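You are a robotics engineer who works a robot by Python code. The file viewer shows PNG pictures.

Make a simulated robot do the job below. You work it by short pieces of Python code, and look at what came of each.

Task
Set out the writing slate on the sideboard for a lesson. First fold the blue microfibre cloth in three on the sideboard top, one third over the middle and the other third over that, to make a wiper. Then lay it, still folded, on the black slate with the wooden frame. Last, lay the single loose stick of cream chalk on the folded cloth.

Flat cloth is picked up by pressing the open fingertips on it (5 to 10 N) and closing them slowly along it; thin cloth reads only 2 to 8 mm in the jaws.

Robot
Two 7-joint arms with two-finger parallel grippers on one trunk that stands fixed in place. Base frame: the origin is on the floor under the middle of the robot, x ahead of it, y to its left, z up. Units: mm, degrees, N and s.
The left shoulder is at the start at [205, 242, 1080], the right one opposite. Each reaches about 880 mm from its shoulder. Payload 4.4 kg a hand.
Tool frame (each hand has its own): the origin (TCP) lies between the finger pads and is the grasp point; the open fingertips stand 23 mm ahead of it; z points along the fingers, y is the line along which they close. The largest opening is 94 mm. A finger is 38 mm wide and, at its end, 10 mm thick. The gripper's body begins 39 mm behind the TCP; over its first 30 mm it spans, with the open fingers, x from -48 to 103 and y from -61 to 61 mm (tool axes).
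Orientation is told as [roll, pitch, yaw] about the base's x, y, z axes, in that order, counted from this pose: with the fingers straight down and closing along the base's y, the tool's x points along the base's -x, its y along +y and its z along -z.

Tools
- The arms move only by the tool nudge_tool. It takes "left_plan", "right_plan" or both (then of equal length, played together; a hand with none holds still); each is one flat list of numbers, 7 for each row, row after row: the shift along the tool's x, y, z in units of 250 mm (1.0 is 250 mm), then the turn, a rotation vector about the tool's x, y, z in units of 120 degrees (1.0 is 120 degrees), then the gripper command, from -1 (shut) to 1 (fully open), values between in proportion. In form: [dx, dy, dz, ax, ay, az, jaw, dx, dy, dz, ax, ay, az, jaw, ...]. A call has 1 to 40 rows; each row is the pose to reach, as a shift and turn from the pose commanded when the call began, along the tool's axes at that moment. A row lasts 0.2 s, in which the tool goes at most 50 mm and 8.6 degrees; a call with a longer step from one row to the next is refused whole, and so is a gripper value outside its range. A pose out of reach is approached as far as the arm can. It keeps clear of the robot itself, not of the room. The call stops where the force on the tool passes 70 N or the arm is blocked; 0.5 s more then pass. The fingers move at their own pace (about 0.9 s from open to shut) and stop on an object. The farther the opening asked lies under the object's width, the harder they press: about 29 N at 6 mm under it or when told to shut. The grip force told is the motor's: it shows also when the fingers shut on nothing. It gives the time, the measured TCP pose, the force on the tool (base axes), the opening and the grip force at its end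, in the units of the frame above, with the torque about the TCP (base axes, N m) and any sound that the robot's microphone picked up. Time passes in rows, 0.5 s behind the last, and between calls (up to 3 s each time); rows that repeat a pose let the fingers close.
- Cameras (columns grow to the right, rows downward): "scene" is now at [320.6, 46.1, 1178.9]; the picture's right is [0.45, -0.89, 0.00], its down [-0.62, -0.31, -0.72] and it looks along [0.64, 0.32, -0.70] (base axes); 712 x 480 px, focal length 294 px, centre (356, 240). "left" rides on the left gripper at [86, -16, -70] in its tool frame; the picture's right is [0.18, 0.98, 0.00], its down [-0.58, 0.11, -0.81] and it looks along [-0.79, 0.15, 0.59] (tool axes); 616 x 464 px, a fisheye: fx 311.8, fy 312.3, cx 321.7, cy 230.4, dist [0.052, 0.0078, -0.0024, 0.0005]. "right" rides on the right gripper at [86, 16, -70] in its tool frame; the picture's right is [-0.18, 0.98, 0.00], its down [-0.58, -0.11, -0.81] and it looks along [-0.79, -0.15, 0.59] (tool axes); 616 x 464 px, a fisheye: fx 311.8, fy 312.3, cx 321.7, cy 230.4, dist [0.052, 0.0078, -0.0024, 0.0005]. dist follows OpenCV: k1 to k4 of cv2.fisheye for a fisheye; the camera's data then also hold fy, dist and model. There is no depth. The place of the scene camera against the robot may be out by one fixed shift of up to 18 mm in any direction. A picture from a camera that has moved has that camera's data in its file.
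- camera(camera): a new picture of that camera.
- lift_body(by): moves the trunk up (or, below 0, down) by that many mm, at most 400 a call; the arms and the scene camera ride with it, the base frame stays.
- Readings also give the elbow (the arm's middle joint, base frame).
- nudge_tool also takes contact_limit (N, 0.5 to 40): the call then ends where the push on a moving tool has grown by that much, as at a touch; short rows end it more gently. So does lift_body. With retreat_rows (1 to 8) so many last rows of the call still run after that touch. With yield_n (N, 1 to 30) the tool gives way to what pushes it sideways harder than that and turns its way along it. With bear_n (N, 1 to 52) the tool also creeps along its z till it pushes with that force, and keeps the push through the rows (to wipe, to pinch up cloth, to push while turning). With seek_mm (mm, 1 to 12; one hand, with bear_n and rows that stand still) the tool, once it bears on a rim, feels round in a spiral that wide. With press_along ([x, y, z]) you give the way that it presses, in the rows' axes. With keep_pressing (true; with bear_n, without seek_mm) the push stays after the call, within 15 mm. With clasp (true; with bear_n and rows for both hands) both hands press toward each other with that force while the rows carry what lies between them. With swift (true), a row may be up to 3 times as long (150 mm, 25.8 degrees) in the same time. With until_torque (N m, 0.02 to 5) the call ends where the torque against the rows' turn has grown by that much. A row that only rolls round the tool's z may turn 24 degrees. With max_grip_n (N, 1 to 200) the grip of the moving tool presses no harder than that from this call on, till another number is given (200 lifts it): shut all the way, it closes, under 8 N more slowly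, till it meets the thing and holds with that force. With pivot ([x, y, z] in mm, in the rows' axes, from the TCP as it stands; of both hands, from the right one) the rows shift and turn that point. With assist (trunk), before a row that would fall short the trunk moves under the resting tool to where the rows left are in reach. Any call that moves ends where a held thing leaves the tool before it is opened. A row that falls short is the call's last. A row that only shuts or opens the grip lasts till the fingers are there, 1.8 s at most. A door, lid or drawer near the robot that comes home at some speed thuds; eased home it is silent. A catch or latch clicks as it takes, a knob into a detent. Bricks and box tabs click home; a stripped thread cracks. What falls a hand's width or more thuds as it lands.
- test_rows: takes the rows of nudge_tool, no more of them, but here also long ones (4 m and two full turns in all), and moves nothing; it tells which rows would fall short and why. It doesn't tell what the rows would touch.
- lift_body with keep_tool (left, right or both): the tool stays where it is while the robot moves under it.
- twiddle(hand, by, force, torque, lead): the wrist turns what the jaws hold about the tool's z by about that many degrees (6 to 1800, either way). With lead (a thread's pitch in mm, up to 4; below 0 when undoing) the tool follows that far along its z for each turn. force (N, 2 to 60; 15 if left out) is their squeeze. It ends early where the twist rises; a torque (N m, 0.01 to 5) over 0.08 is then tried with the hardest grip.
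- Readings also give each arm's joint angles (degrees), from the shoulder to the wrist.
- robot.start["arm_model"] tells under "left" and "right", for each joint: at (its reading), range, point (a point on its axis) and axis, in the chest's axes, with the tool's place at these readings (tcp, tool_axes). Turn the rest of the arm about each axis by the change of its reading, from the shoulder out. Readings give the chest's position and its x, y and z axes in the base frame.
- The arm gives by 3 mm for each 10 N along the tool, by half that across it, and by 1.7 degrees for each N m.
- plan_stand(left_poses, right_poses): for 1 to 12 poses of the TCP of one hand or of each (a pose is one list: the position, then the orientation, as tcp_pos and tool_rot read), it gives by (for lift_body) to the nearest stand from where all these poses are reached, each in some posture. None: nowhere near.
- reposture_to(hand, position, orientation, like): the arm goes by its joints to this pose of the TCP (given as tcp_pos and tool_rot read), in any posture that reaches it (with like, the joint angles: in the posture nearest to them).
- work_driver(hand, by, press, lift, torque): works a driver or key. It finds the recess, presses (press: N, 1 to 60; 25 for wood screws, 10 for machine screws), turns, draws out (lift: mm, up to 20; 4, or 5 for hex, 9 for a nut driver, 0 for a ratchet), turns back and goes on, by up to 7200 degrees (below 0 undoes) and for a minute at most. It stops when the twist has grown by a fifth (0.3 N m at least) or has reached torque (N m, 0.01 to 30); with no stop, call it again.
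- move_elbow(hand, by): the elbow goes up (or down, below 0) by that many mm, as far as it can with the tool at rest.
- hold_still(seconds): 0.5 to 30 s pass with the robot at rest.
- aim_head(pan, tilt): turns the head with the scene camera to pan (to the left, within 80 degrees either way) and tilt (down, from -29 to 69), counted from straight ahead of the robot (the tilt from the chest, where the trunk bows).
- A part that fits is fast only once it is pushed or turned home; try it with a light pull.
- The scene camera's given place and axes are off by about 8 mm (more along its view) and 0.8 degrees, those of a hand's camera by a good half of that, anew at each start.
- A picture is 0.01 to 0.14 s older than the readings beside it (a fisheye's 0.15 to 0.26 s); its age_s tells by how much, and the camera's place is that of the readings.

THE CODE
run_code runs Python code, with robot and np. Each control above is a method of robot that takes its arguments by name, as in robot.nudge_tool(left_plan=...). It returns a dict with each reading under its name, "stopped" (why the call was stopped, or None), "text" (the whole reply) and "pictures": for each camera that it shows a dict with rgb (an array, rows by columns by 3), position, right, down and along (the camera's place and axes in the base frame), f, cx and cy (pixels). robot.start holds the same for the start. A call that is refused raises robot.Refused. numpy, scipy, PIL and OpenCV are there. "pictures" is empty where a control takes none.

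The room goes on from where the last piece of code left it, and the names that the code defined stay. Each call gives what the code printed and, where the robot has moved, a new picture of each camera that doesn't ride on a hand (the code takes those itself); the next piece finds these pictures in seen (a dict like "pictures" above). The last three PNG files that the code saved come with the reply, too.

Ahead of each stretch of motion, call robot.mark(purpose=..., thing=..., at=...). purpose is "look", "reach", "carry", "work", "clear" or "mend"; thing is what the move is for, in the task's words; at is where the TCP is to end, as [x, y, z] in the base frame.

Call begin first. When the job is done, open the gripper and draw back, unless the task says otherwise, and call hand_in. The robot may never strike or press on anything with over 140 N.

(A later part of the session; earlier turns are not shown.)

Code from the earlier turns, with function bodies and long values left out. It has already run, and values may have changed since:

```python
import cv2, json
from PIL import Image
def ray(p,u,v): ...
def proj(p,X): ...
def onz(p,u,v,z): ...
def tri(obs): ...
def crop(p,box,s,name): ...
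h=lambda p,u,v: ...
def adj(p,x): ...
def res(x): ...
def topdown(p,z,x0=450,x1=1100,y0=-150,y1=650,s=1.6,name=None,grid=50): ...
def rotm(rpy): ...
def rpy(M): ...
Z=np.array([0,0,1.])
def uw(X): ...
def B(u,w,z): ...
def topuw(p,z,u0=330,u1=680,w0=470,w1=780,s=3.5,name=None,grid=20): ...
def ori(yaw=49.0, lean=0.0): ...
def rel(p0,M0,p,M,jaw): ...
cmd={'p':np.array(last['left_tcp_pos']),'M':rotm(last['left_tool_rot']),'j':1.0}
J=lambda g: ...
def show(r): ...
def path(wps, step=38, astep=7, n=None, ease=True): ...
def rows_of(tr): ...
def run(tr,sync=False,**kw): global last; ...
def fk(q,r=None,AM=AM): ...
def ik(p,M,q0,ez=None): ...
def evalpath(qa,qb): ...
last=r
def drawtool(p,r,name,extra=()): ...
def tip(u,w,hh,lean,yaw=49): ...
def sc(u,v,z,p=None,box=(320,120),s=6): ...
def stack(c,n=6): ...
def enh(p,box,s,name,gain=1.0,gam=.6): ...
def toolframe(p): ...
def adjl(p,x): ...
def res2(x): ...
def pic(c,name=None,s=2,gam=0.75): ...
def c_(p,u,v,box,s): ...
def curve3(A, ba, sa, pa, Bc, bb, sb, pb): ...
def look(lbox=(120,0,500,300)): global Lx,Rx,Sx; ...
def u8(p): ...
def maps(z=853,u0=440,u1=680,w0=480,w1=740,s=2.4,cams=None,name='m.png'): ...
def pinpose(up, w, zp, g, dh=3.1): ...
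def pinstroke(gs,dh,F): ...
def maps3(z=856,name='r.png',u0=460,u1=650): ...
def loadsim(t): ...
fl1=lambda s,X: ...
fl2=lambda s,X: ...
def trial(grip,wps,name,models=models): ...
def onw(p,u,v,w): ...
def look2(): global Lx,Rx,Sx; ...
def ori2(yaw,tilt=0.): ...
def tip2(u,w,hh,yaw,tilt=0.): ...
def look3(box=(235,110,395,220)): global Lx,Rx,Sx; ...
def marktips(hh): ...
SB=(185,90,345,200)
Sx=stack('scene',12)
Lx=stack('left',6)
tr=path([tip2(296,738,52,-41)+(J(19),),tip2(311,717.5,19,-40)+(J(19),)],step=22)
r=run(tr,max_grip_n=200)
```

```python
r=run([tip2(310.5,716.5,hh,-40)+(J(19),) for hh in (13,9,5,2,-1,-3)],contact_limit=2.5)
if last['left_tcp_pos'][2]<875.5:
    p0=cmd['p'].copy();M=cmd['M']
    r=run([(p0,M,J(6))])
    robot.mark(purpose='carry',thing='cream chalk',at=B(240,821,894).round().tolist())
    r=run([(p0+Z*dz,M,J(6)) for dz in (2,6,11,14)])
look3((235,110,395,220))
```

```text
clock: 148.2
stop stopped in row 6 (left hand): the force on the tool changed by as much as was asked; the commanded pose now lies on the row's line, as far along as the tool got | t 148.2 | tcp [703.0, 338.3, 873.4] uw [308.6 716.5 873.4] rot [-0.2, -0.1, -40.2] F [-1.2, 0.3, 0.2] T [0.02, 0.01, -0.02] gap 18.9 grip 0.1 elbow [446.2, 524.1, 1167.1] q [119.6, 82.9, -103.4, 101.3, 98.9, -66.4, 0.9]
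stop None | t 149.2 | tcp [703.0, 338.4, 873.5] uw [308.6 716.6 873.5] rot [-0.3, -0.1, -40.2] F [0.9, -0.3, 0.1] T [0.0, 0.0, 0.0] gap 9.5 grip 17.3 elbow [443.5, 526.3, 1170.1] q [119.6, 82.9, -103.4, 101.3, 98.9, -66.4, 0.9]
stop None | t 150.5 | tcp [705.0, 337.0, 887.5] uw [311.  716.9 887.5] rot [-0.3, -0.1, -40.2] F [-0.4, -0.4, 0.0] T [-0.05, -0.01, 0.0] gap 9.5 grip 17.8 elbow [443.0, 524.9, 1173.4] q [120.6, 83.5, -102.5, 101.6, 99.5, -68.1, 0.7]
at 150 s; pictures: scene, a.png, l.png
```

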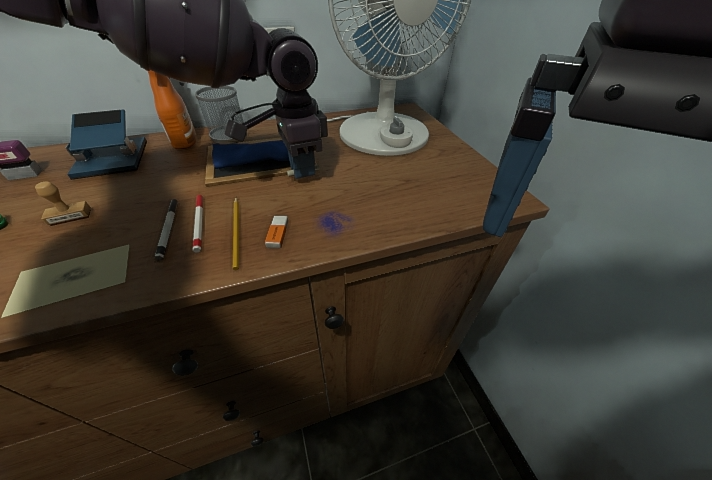

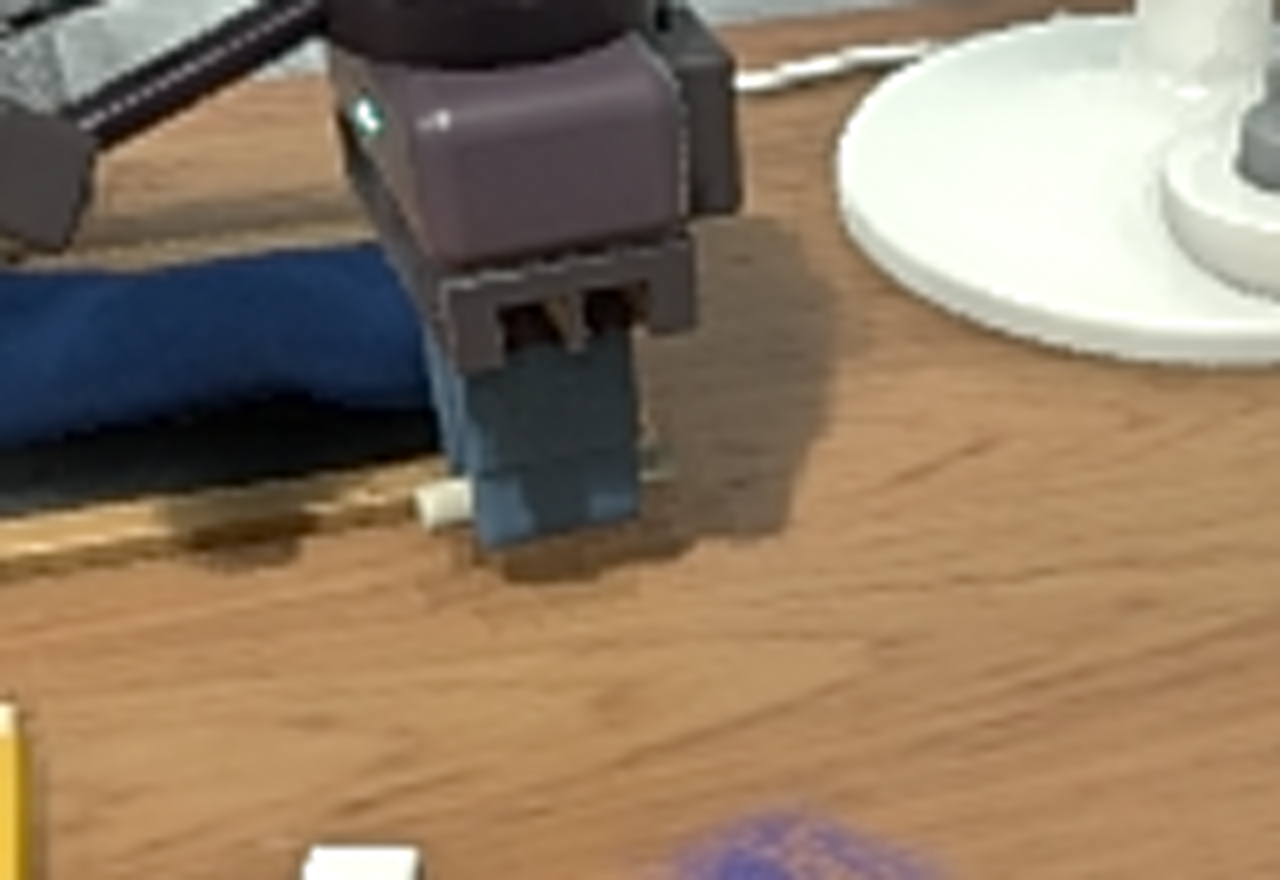

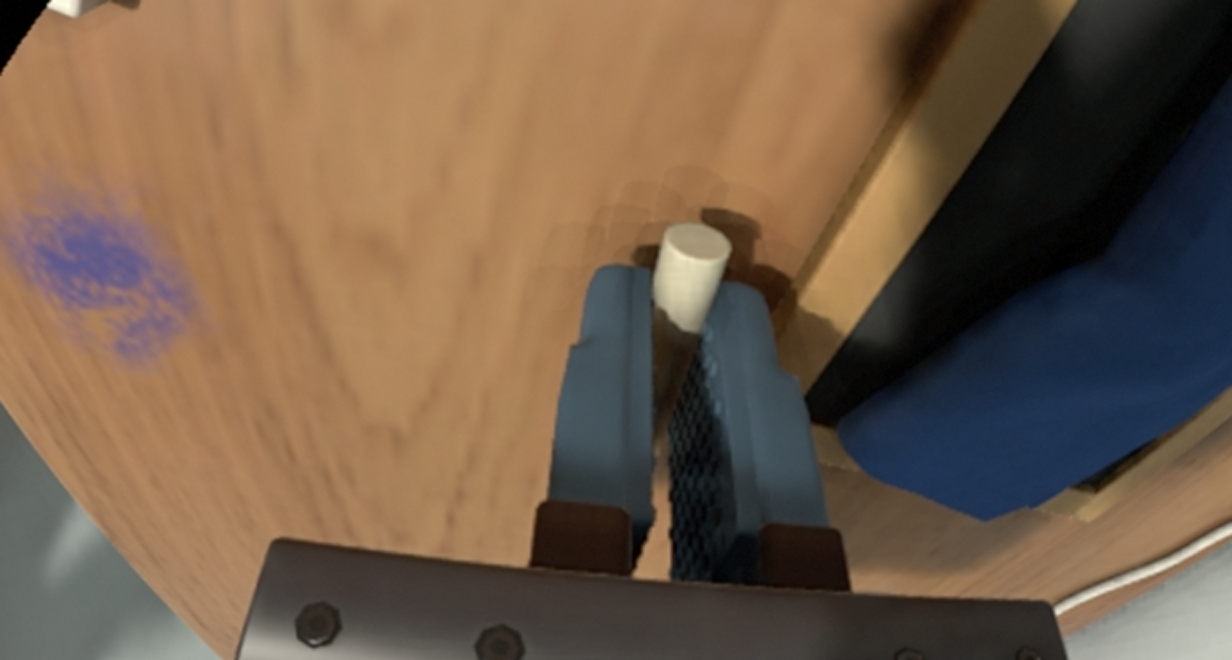

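```python
print(cmd)
print(last['text'])
look3(SB)
```

```text
{'p': array([703. , 338.3, 887.4]), 'M': array([[-0.8,  0.6,  0. ],
       [ 0.6,  0.8,  0. ],
       [ 0. ,  0. , -1. ]]), 'j': -0.8723404255319149}
clock: 150.5
left_tcp_pos: [705.0, 337.0, 887.5]
left_tool_rot: [-0.3, -0.1, -40.2]
left_wrist_force: [-0.4, -0.4, 0.0]
left_torque: [-0.05, -0.01, 0.0]
left_finger_gap: 9.5
left_grasp_force: 17.8
left_joint angles: [120.6, 83.5, -102.5, 101.6, 99.5, -68.1, 0.7]
left_elbow: [443.0, 524.9, 1173.4]
right_tcp_pos: [458.4, -25.6, 1086.4]
right_tool_rot: [0.0, 0.0, 0.0]
right_wrist_force: [-0.3, 0.4, -0.2]
right_torque: [-0.03, -0.03, 0.0]
right_finger_gap: 94.1
right_grasp_force: 0.1
right_joint angles: [114.4, 42.7, -44.1, 131.4, -70.0, 111.9, -62.3]
right_elbow: [579.0, -322.5, 1109.1]
left joints allow a turn about the tool's z of: [170.0, -170.0]
trunk travel left (down, up): [-103.0, 286.0]
chest position: [165.2, -0.2, 1094.2]
chest axes: [[0.8566, 0.0, -0.516], [0.0, 1.0, -0.0001], [0.516, 0.0001, 0.8566]]
head pan, tilt: [26.8, 44.3]
at 150 s; pictures: a.png, l.png
```

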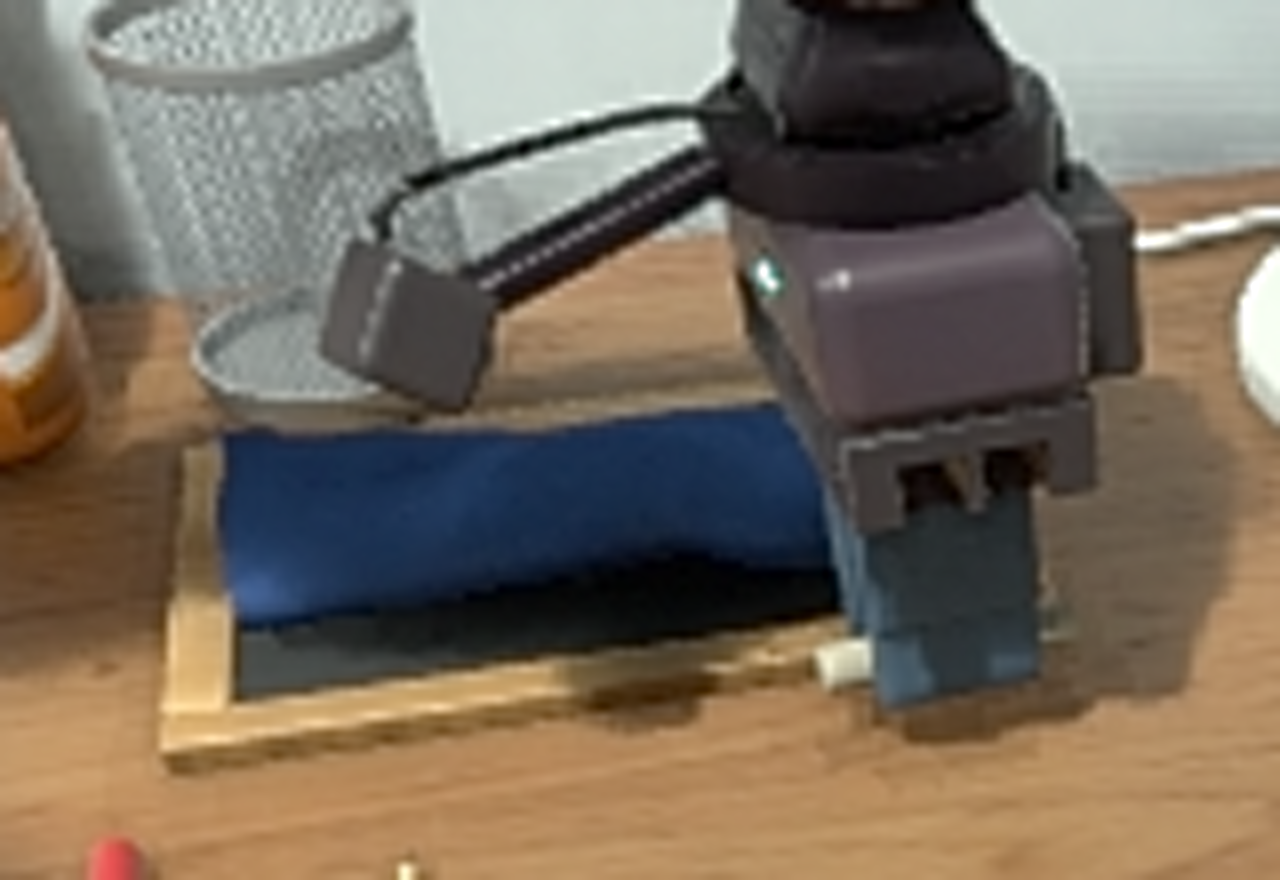

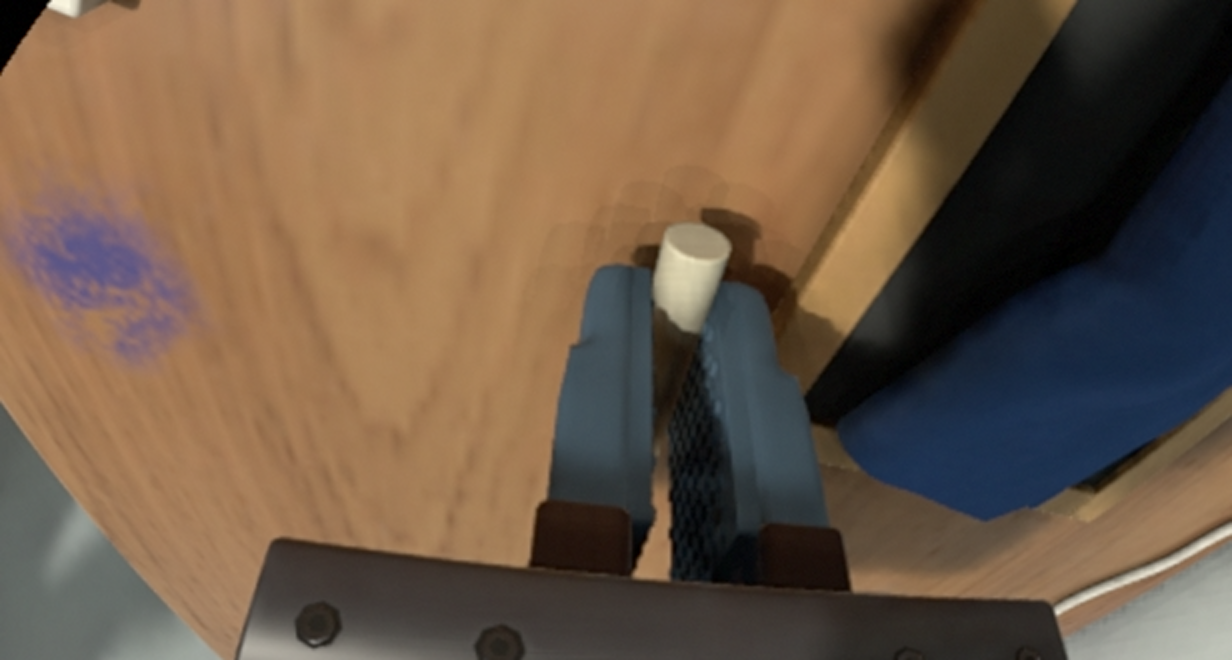

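```python
tr=path([tip2(303,728,40,-41)+(J(6),), tip2(258,800,46,-43)+(J(6),), tip2(240,821,40,-44)+(J(6),)],step=22)
print(len(tr)); print(robot.test_rows(left_plan=rows_of(tr))['text'])
robot.mark(purpose='carry',thing='cream chalk',at=[float(x) for x in tip2(240,821,20,-44)[0]])
r=run(tr)
look3(SB)
```

```text
9
every row is in reach
stop None | t 152.6 | tcp [721.3, 461.5, 913.2] uw [241.6 821.5 913.2] rot [-0.1, 0.0, -44.1] F [0.1, -0.6, -0.5] T [0.02, 0.05, 0.0] gap 9.5 grip 17.1 elbow [402.3, 551.3, 1176.9] q [118.8, 90.6, -101.2, 89.3, 104.1, -72.0, -23.1]
at 153 s; pictures: scene, a.png, l.png
```

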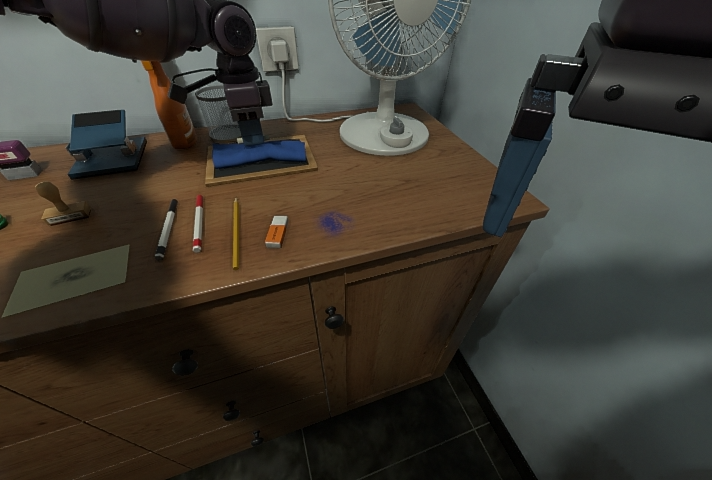

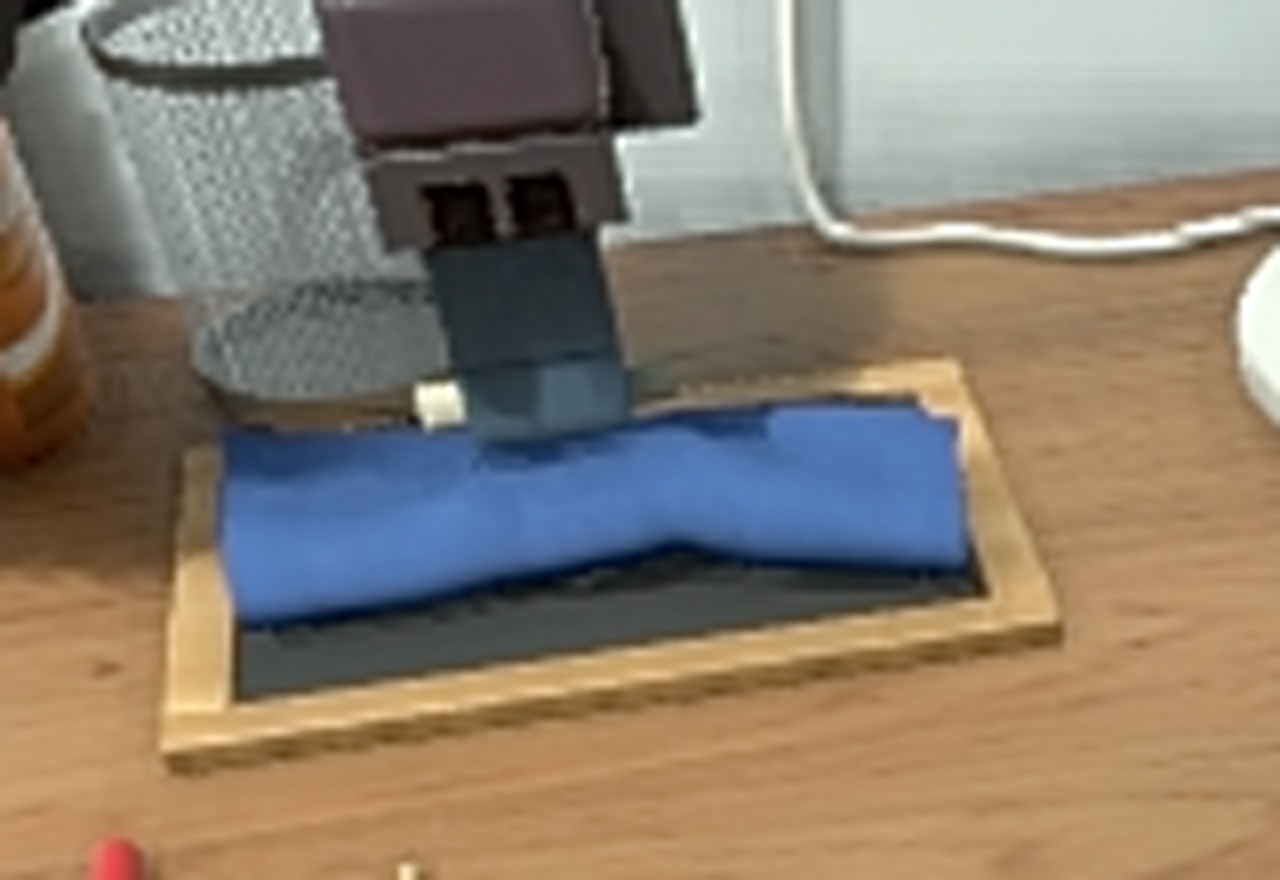

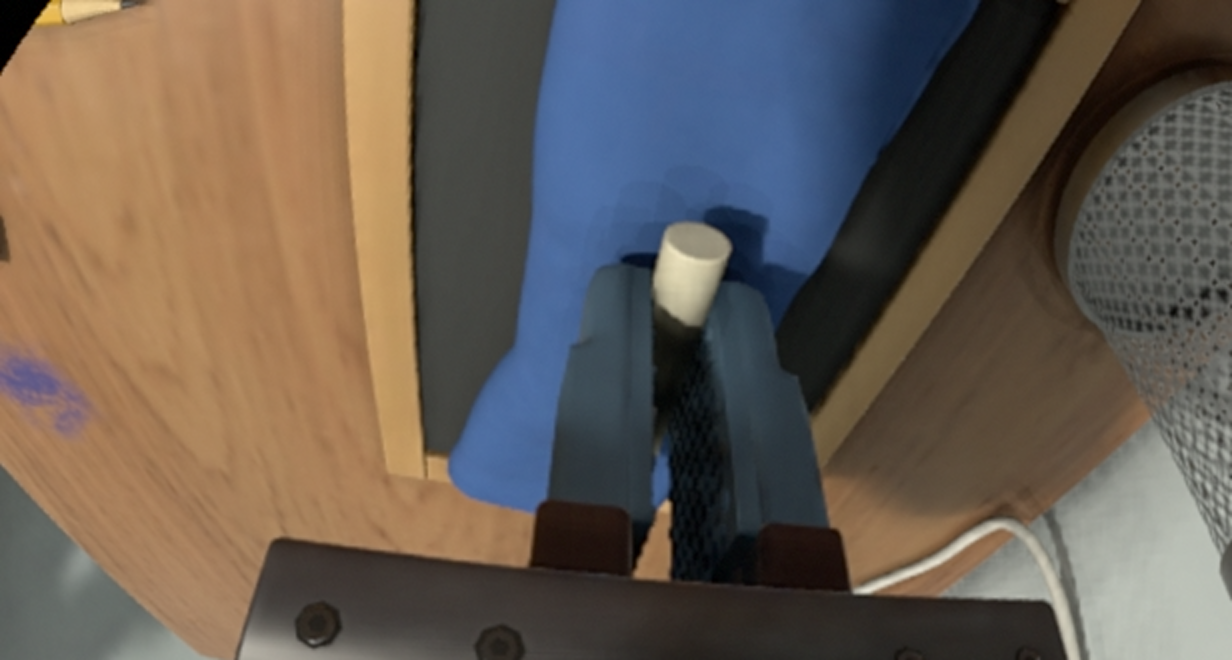

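```python
Lx=stack('left',10)
def cont(P,box,sc,name,lo=None,hi=None,grid=None):
    im=np.asarray(P['rgb'],float)[box[1]:box[3],box[0]:box[2]]
    b=cv2.GaussianBlur(im[...,2],(0,0),0.8)
    m=(im[...,2]>im[...,0]*1.5)
    lo=lo or np.percentile(b[m],8);hi=hi or np.percentile(b[m],99.5)
    g=np.clip((b-lo)/(hi-lo),0,1)
    g=cv2.applyColorMap((g*255).astype(np.uint8),cv2.COLORMAP_TURBO)[...,::-1].copy()
    g[~m]=im[~m].astype(np.uint8)
    g=cv2.resize(g,None,fx=sc,fy=sc,interpolation=cv2.INTER_CUBIC)
    if grid:
        for u in range(160,340,20):
            for w in range(780,870,10):
                q=((proj(P,np.array([B(u,w,850+grid)]))[0]-box[:2]+.5)*sc).astype(int)
                cv2.circle(g,tuple(q),3 if w!=820 else 5,(255,255,255) if u!=240 else (0,0,0),-1)
    Image.fromarray(g).save(name)
cont(Lx,(170,0,570,300),3,'l.png',grid=26)
Sx=stack('scene',10);cont(Sx,(200,125,325,185),10,'a.png',grid=26)
```

```text
at 153 s; pictures: l.png, a.png
```

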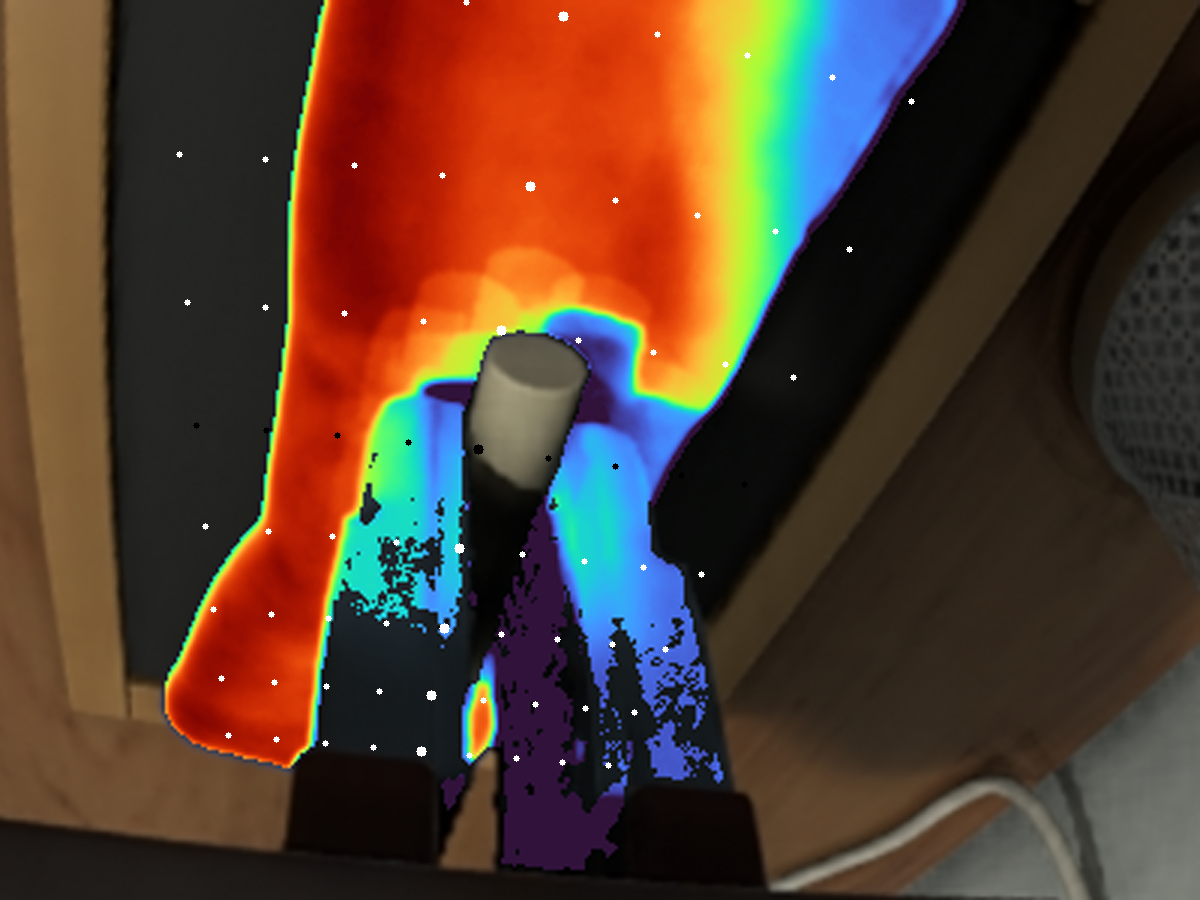

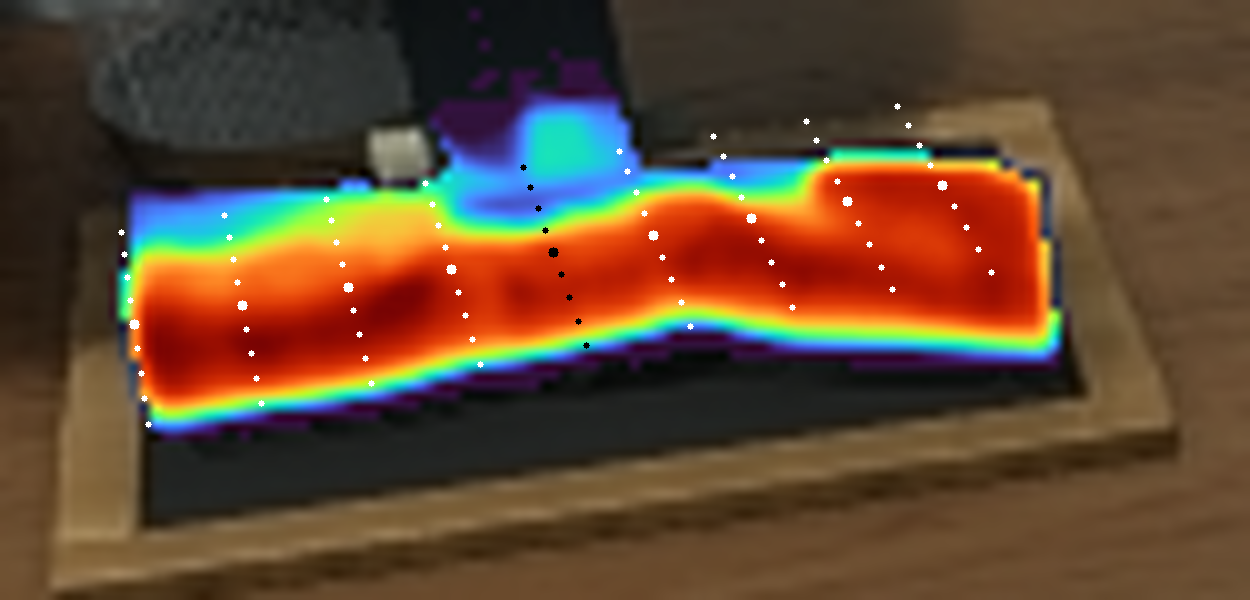

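```python
robot.mark(purpose='carry',thing='cream chalk',at=[float(x) for x in tip2(238,820.5,19,-44)[0]])
tr=path([tip2(238,820.5,19,-44)+(J(6),)],n=6)
r=run(tr,contact_limit=2.5)
look3(SB)
```

```text
stop None | t 154.3 | tcp [721.3, 464.5, 891.6] uw [239.6 823.8 891.6] rot [0.0, 0.0, -44.1] F [-0.5, 0.0, 0.8] T [0.0, -0.02, 0.01] gap 9.5 grip 17.6 elbow [404.9, 550.6, 1168.6] q [116.4, 89.9, -101.4, 89.2, 103.5, -69.5, -22.9]
at 154 s; pictures: scene, a.png, l.png
```

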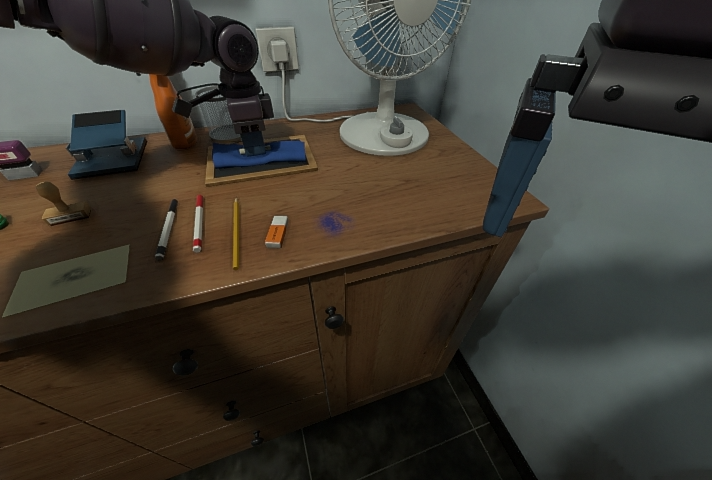

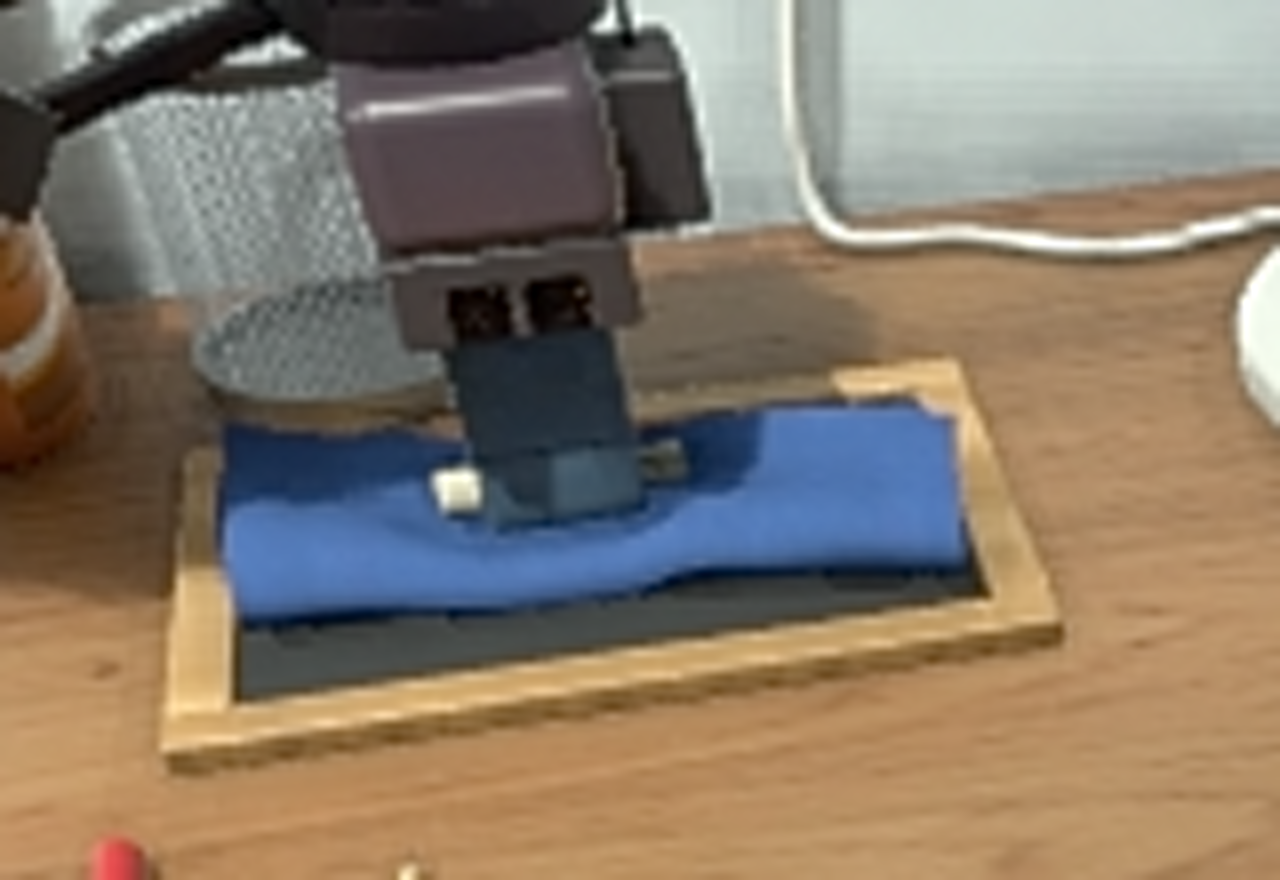

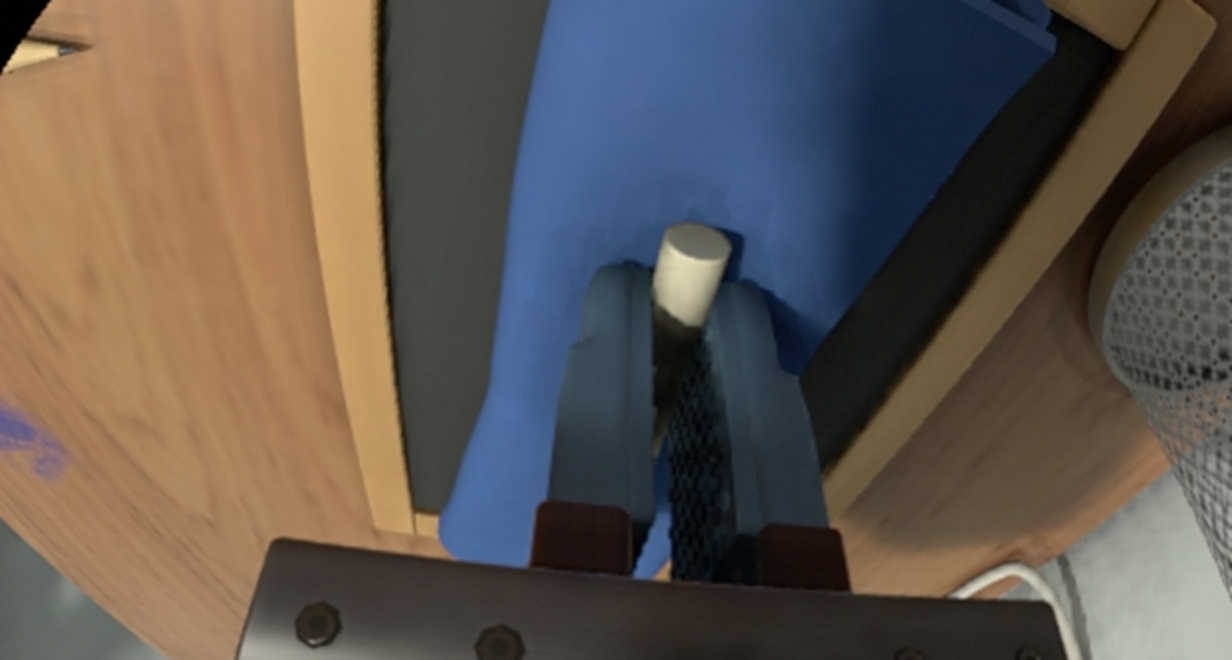

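```python
robot.mark(purpose='clear',thing='cream chalk',at=[float(x) for x in tip2(238,819.5,44,-44)[0]])
p0,M0=cmd['p'].copy(),cmd['M']
tr=[(p0,M0,J(19))]
cmd['j']=J(19)
up=path([tip2(238,819.5,44,-44)+(J(21),)],n=9)
cmd['j']=J(6)
r=run(tr+up)
look3(SB)
```

```text
stop None | t 157.6 | tcp [721.2, 461.9, 916.6] uw [241.3 821.8 916.6] rot [0.0, 0.0, -44.1] F [0.2, -0.8, -0.1] T [0.03, 0.02, -0.04] gap 20.6 grip 0.1 elbow [402.2, 553.4, 1175.9] q [118.0, 90.8, -99.8, 89.5, 103.7, -72.6, -22.8]
at 158 s; pictures: scene, a.png, l.png
```

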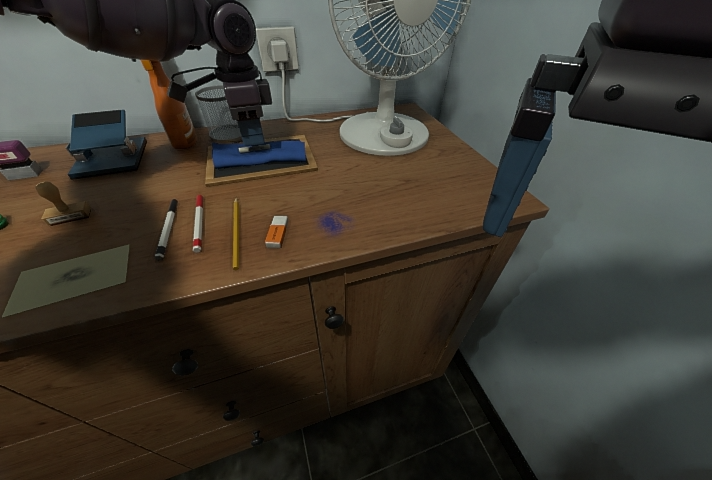

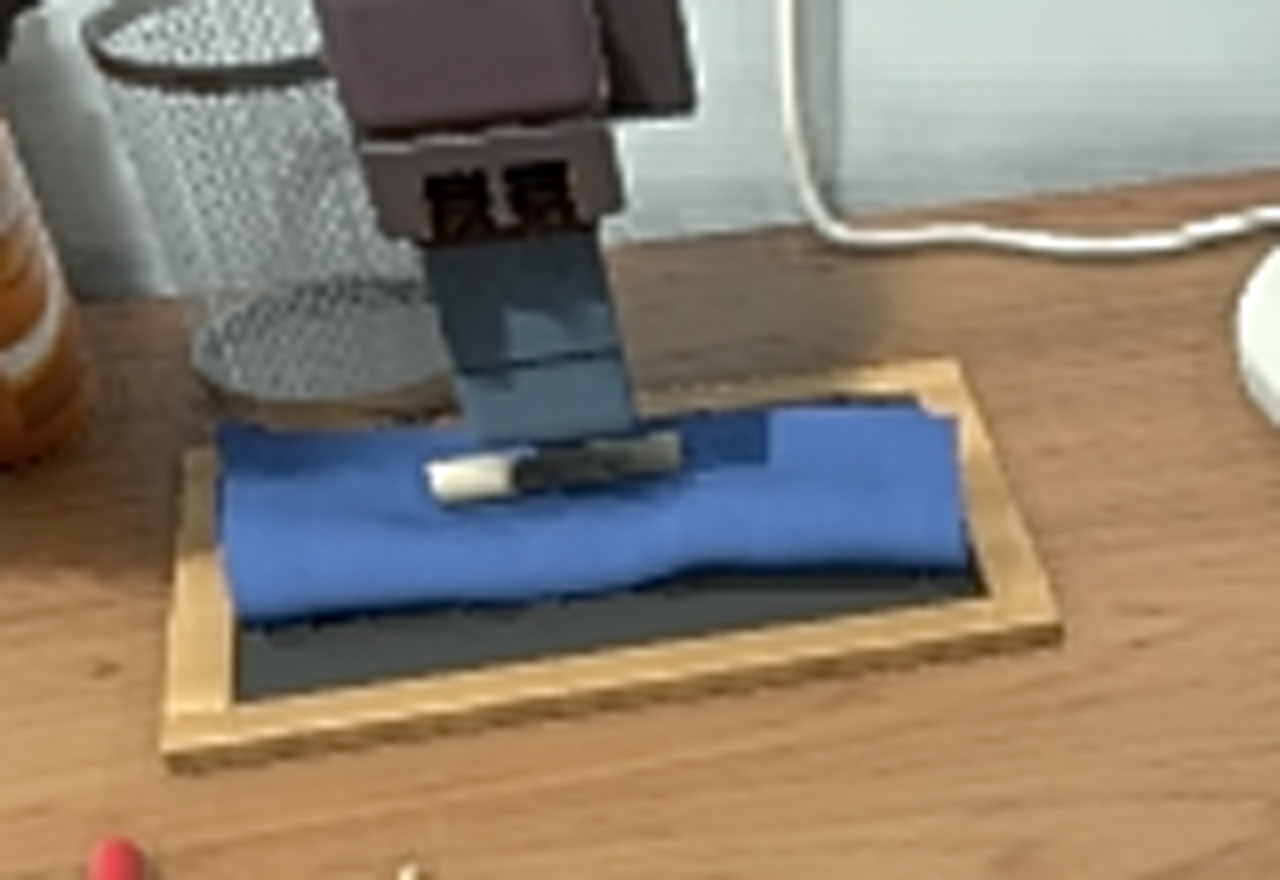

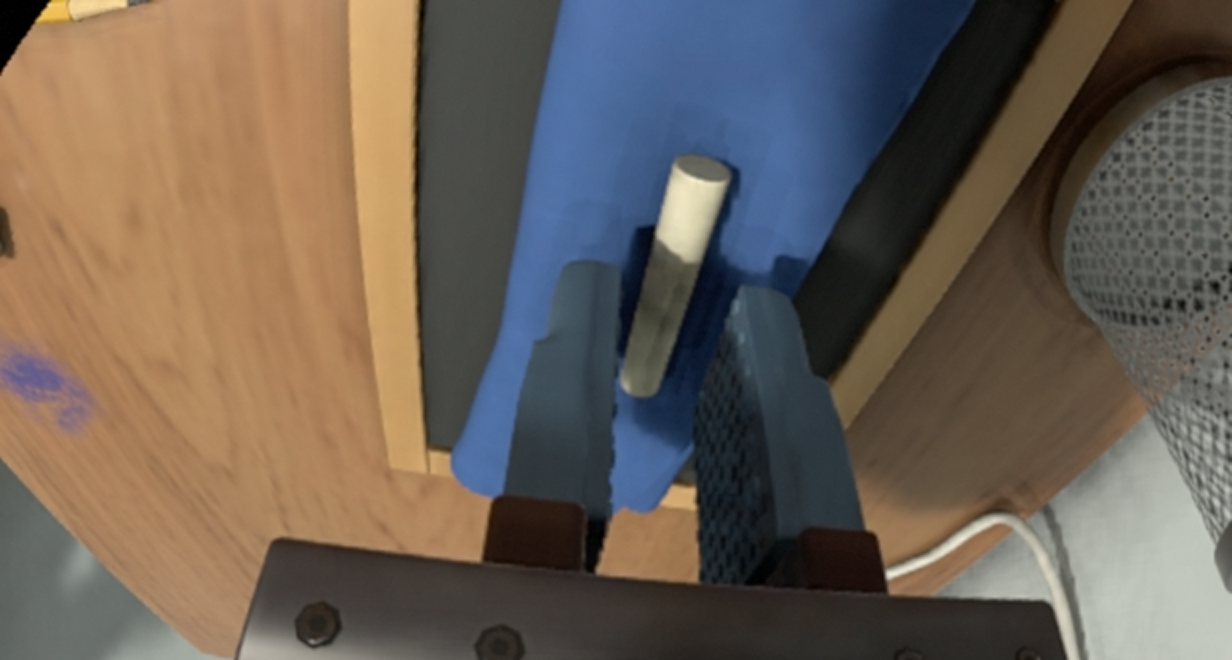

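```python
wp=[tip2(236,808,85,-44)+(J(45),), tip2(220,740,155,-42)+(J(94),), tip2(200,660,195,-40)+(J(94),)]
tr=path(wp,step=36)
t=robot.test_rows(left_plan=rows_of(tr))['text'];print(len(tr),t)
if t.startswith('every row'):
    robot.mark(purpose='clear',thing='cream chalk',at=[float(x) for x in wp[-1][0]])
    r=run(tr)
    look3(SB)
    enh(Lx,(0,0,616,464),2,'l.png',1.4,.8)
```

```text
9 every row is in reach
stop None | t 159.9 | tcp [587.0, 367.0, 1065.6] uw [ 202.2  662.1 1065.6] rot [0.1, -0.1, -40.4] F [0.5, 0.3, 0.3] T [0.04, 0.02, -0.02] gap 93.7 grip 0.2 elbow [314.8, 579.7, 1209.4] q [132.9, 104.8, -89.6, 120.0, 108.3, -91.2, 2.8]
at 160 s; pictures: scene, a.png, l.png
```

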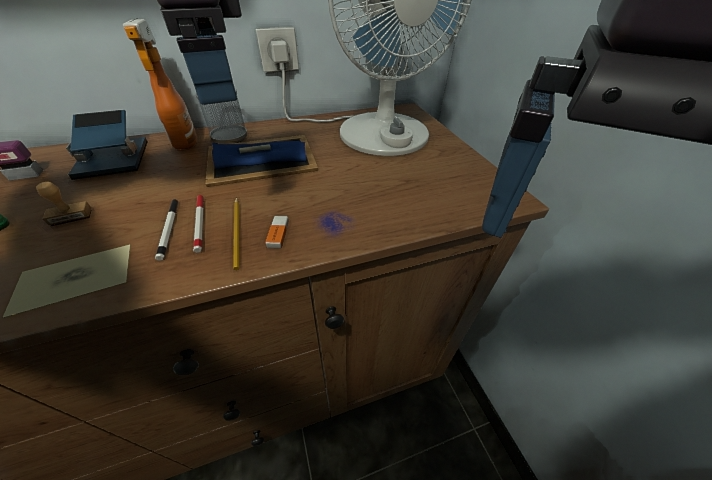

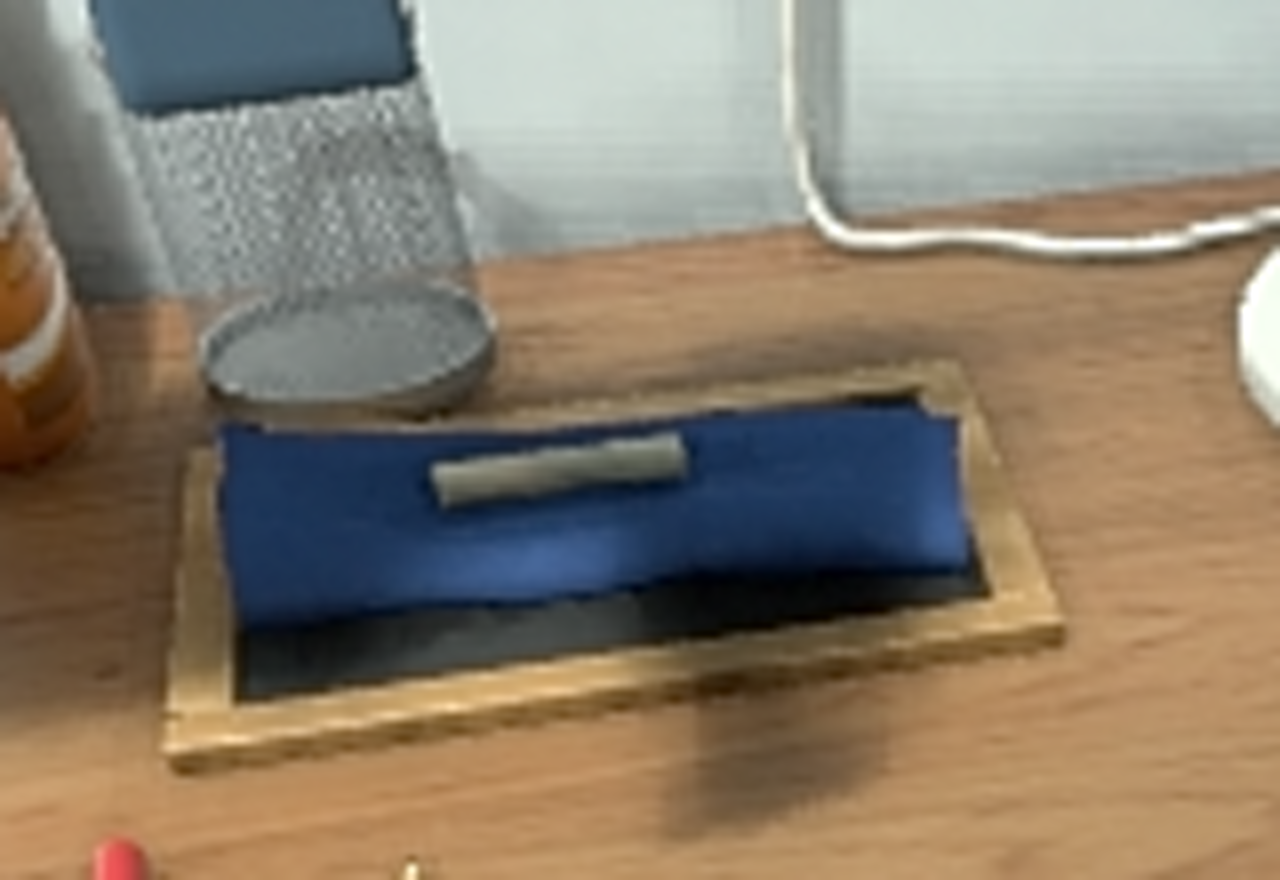

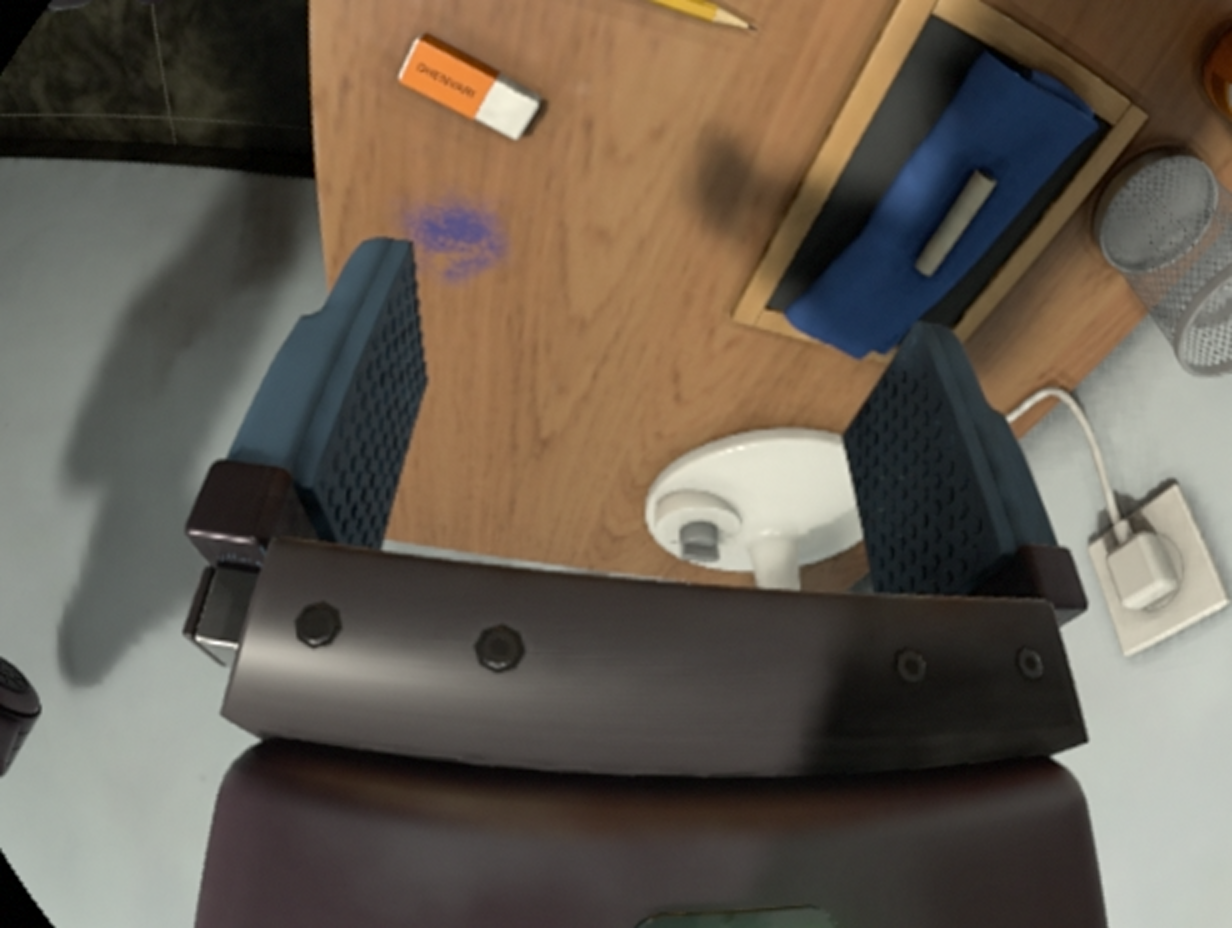

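```python
S0=robot.start['pictures']['scene'];S1=stack('scene',6)
print(S0['position'],S1['position'],S0['along'],S1['along'])
a=np.vstack([np.asarray(S0['rgb'])[0:330,0:560],np.clip(np.asarray(S1['rgb']),0,255).astype(np.uint8)[0:330,0:560]])
Image.fromarray(cv2.resize((255*(a/255.)**.75).astype(np.uint8),None,fx=2,fy=2,interpolation=cv2.INTER_CUBIC)).save('a.png')
Lx=stack('left',6);enh(Lx,(350,0,600,200),5,'l.png',1.6,.7)
```

```text
[ 320.6   46.1 1178.9] [ 313.5   35.8 1165.4] [ 0.6  0.3 -0.7] [ 0.6  0.3 -0.7]
at 160 s; pictures: a.png, l.png
```

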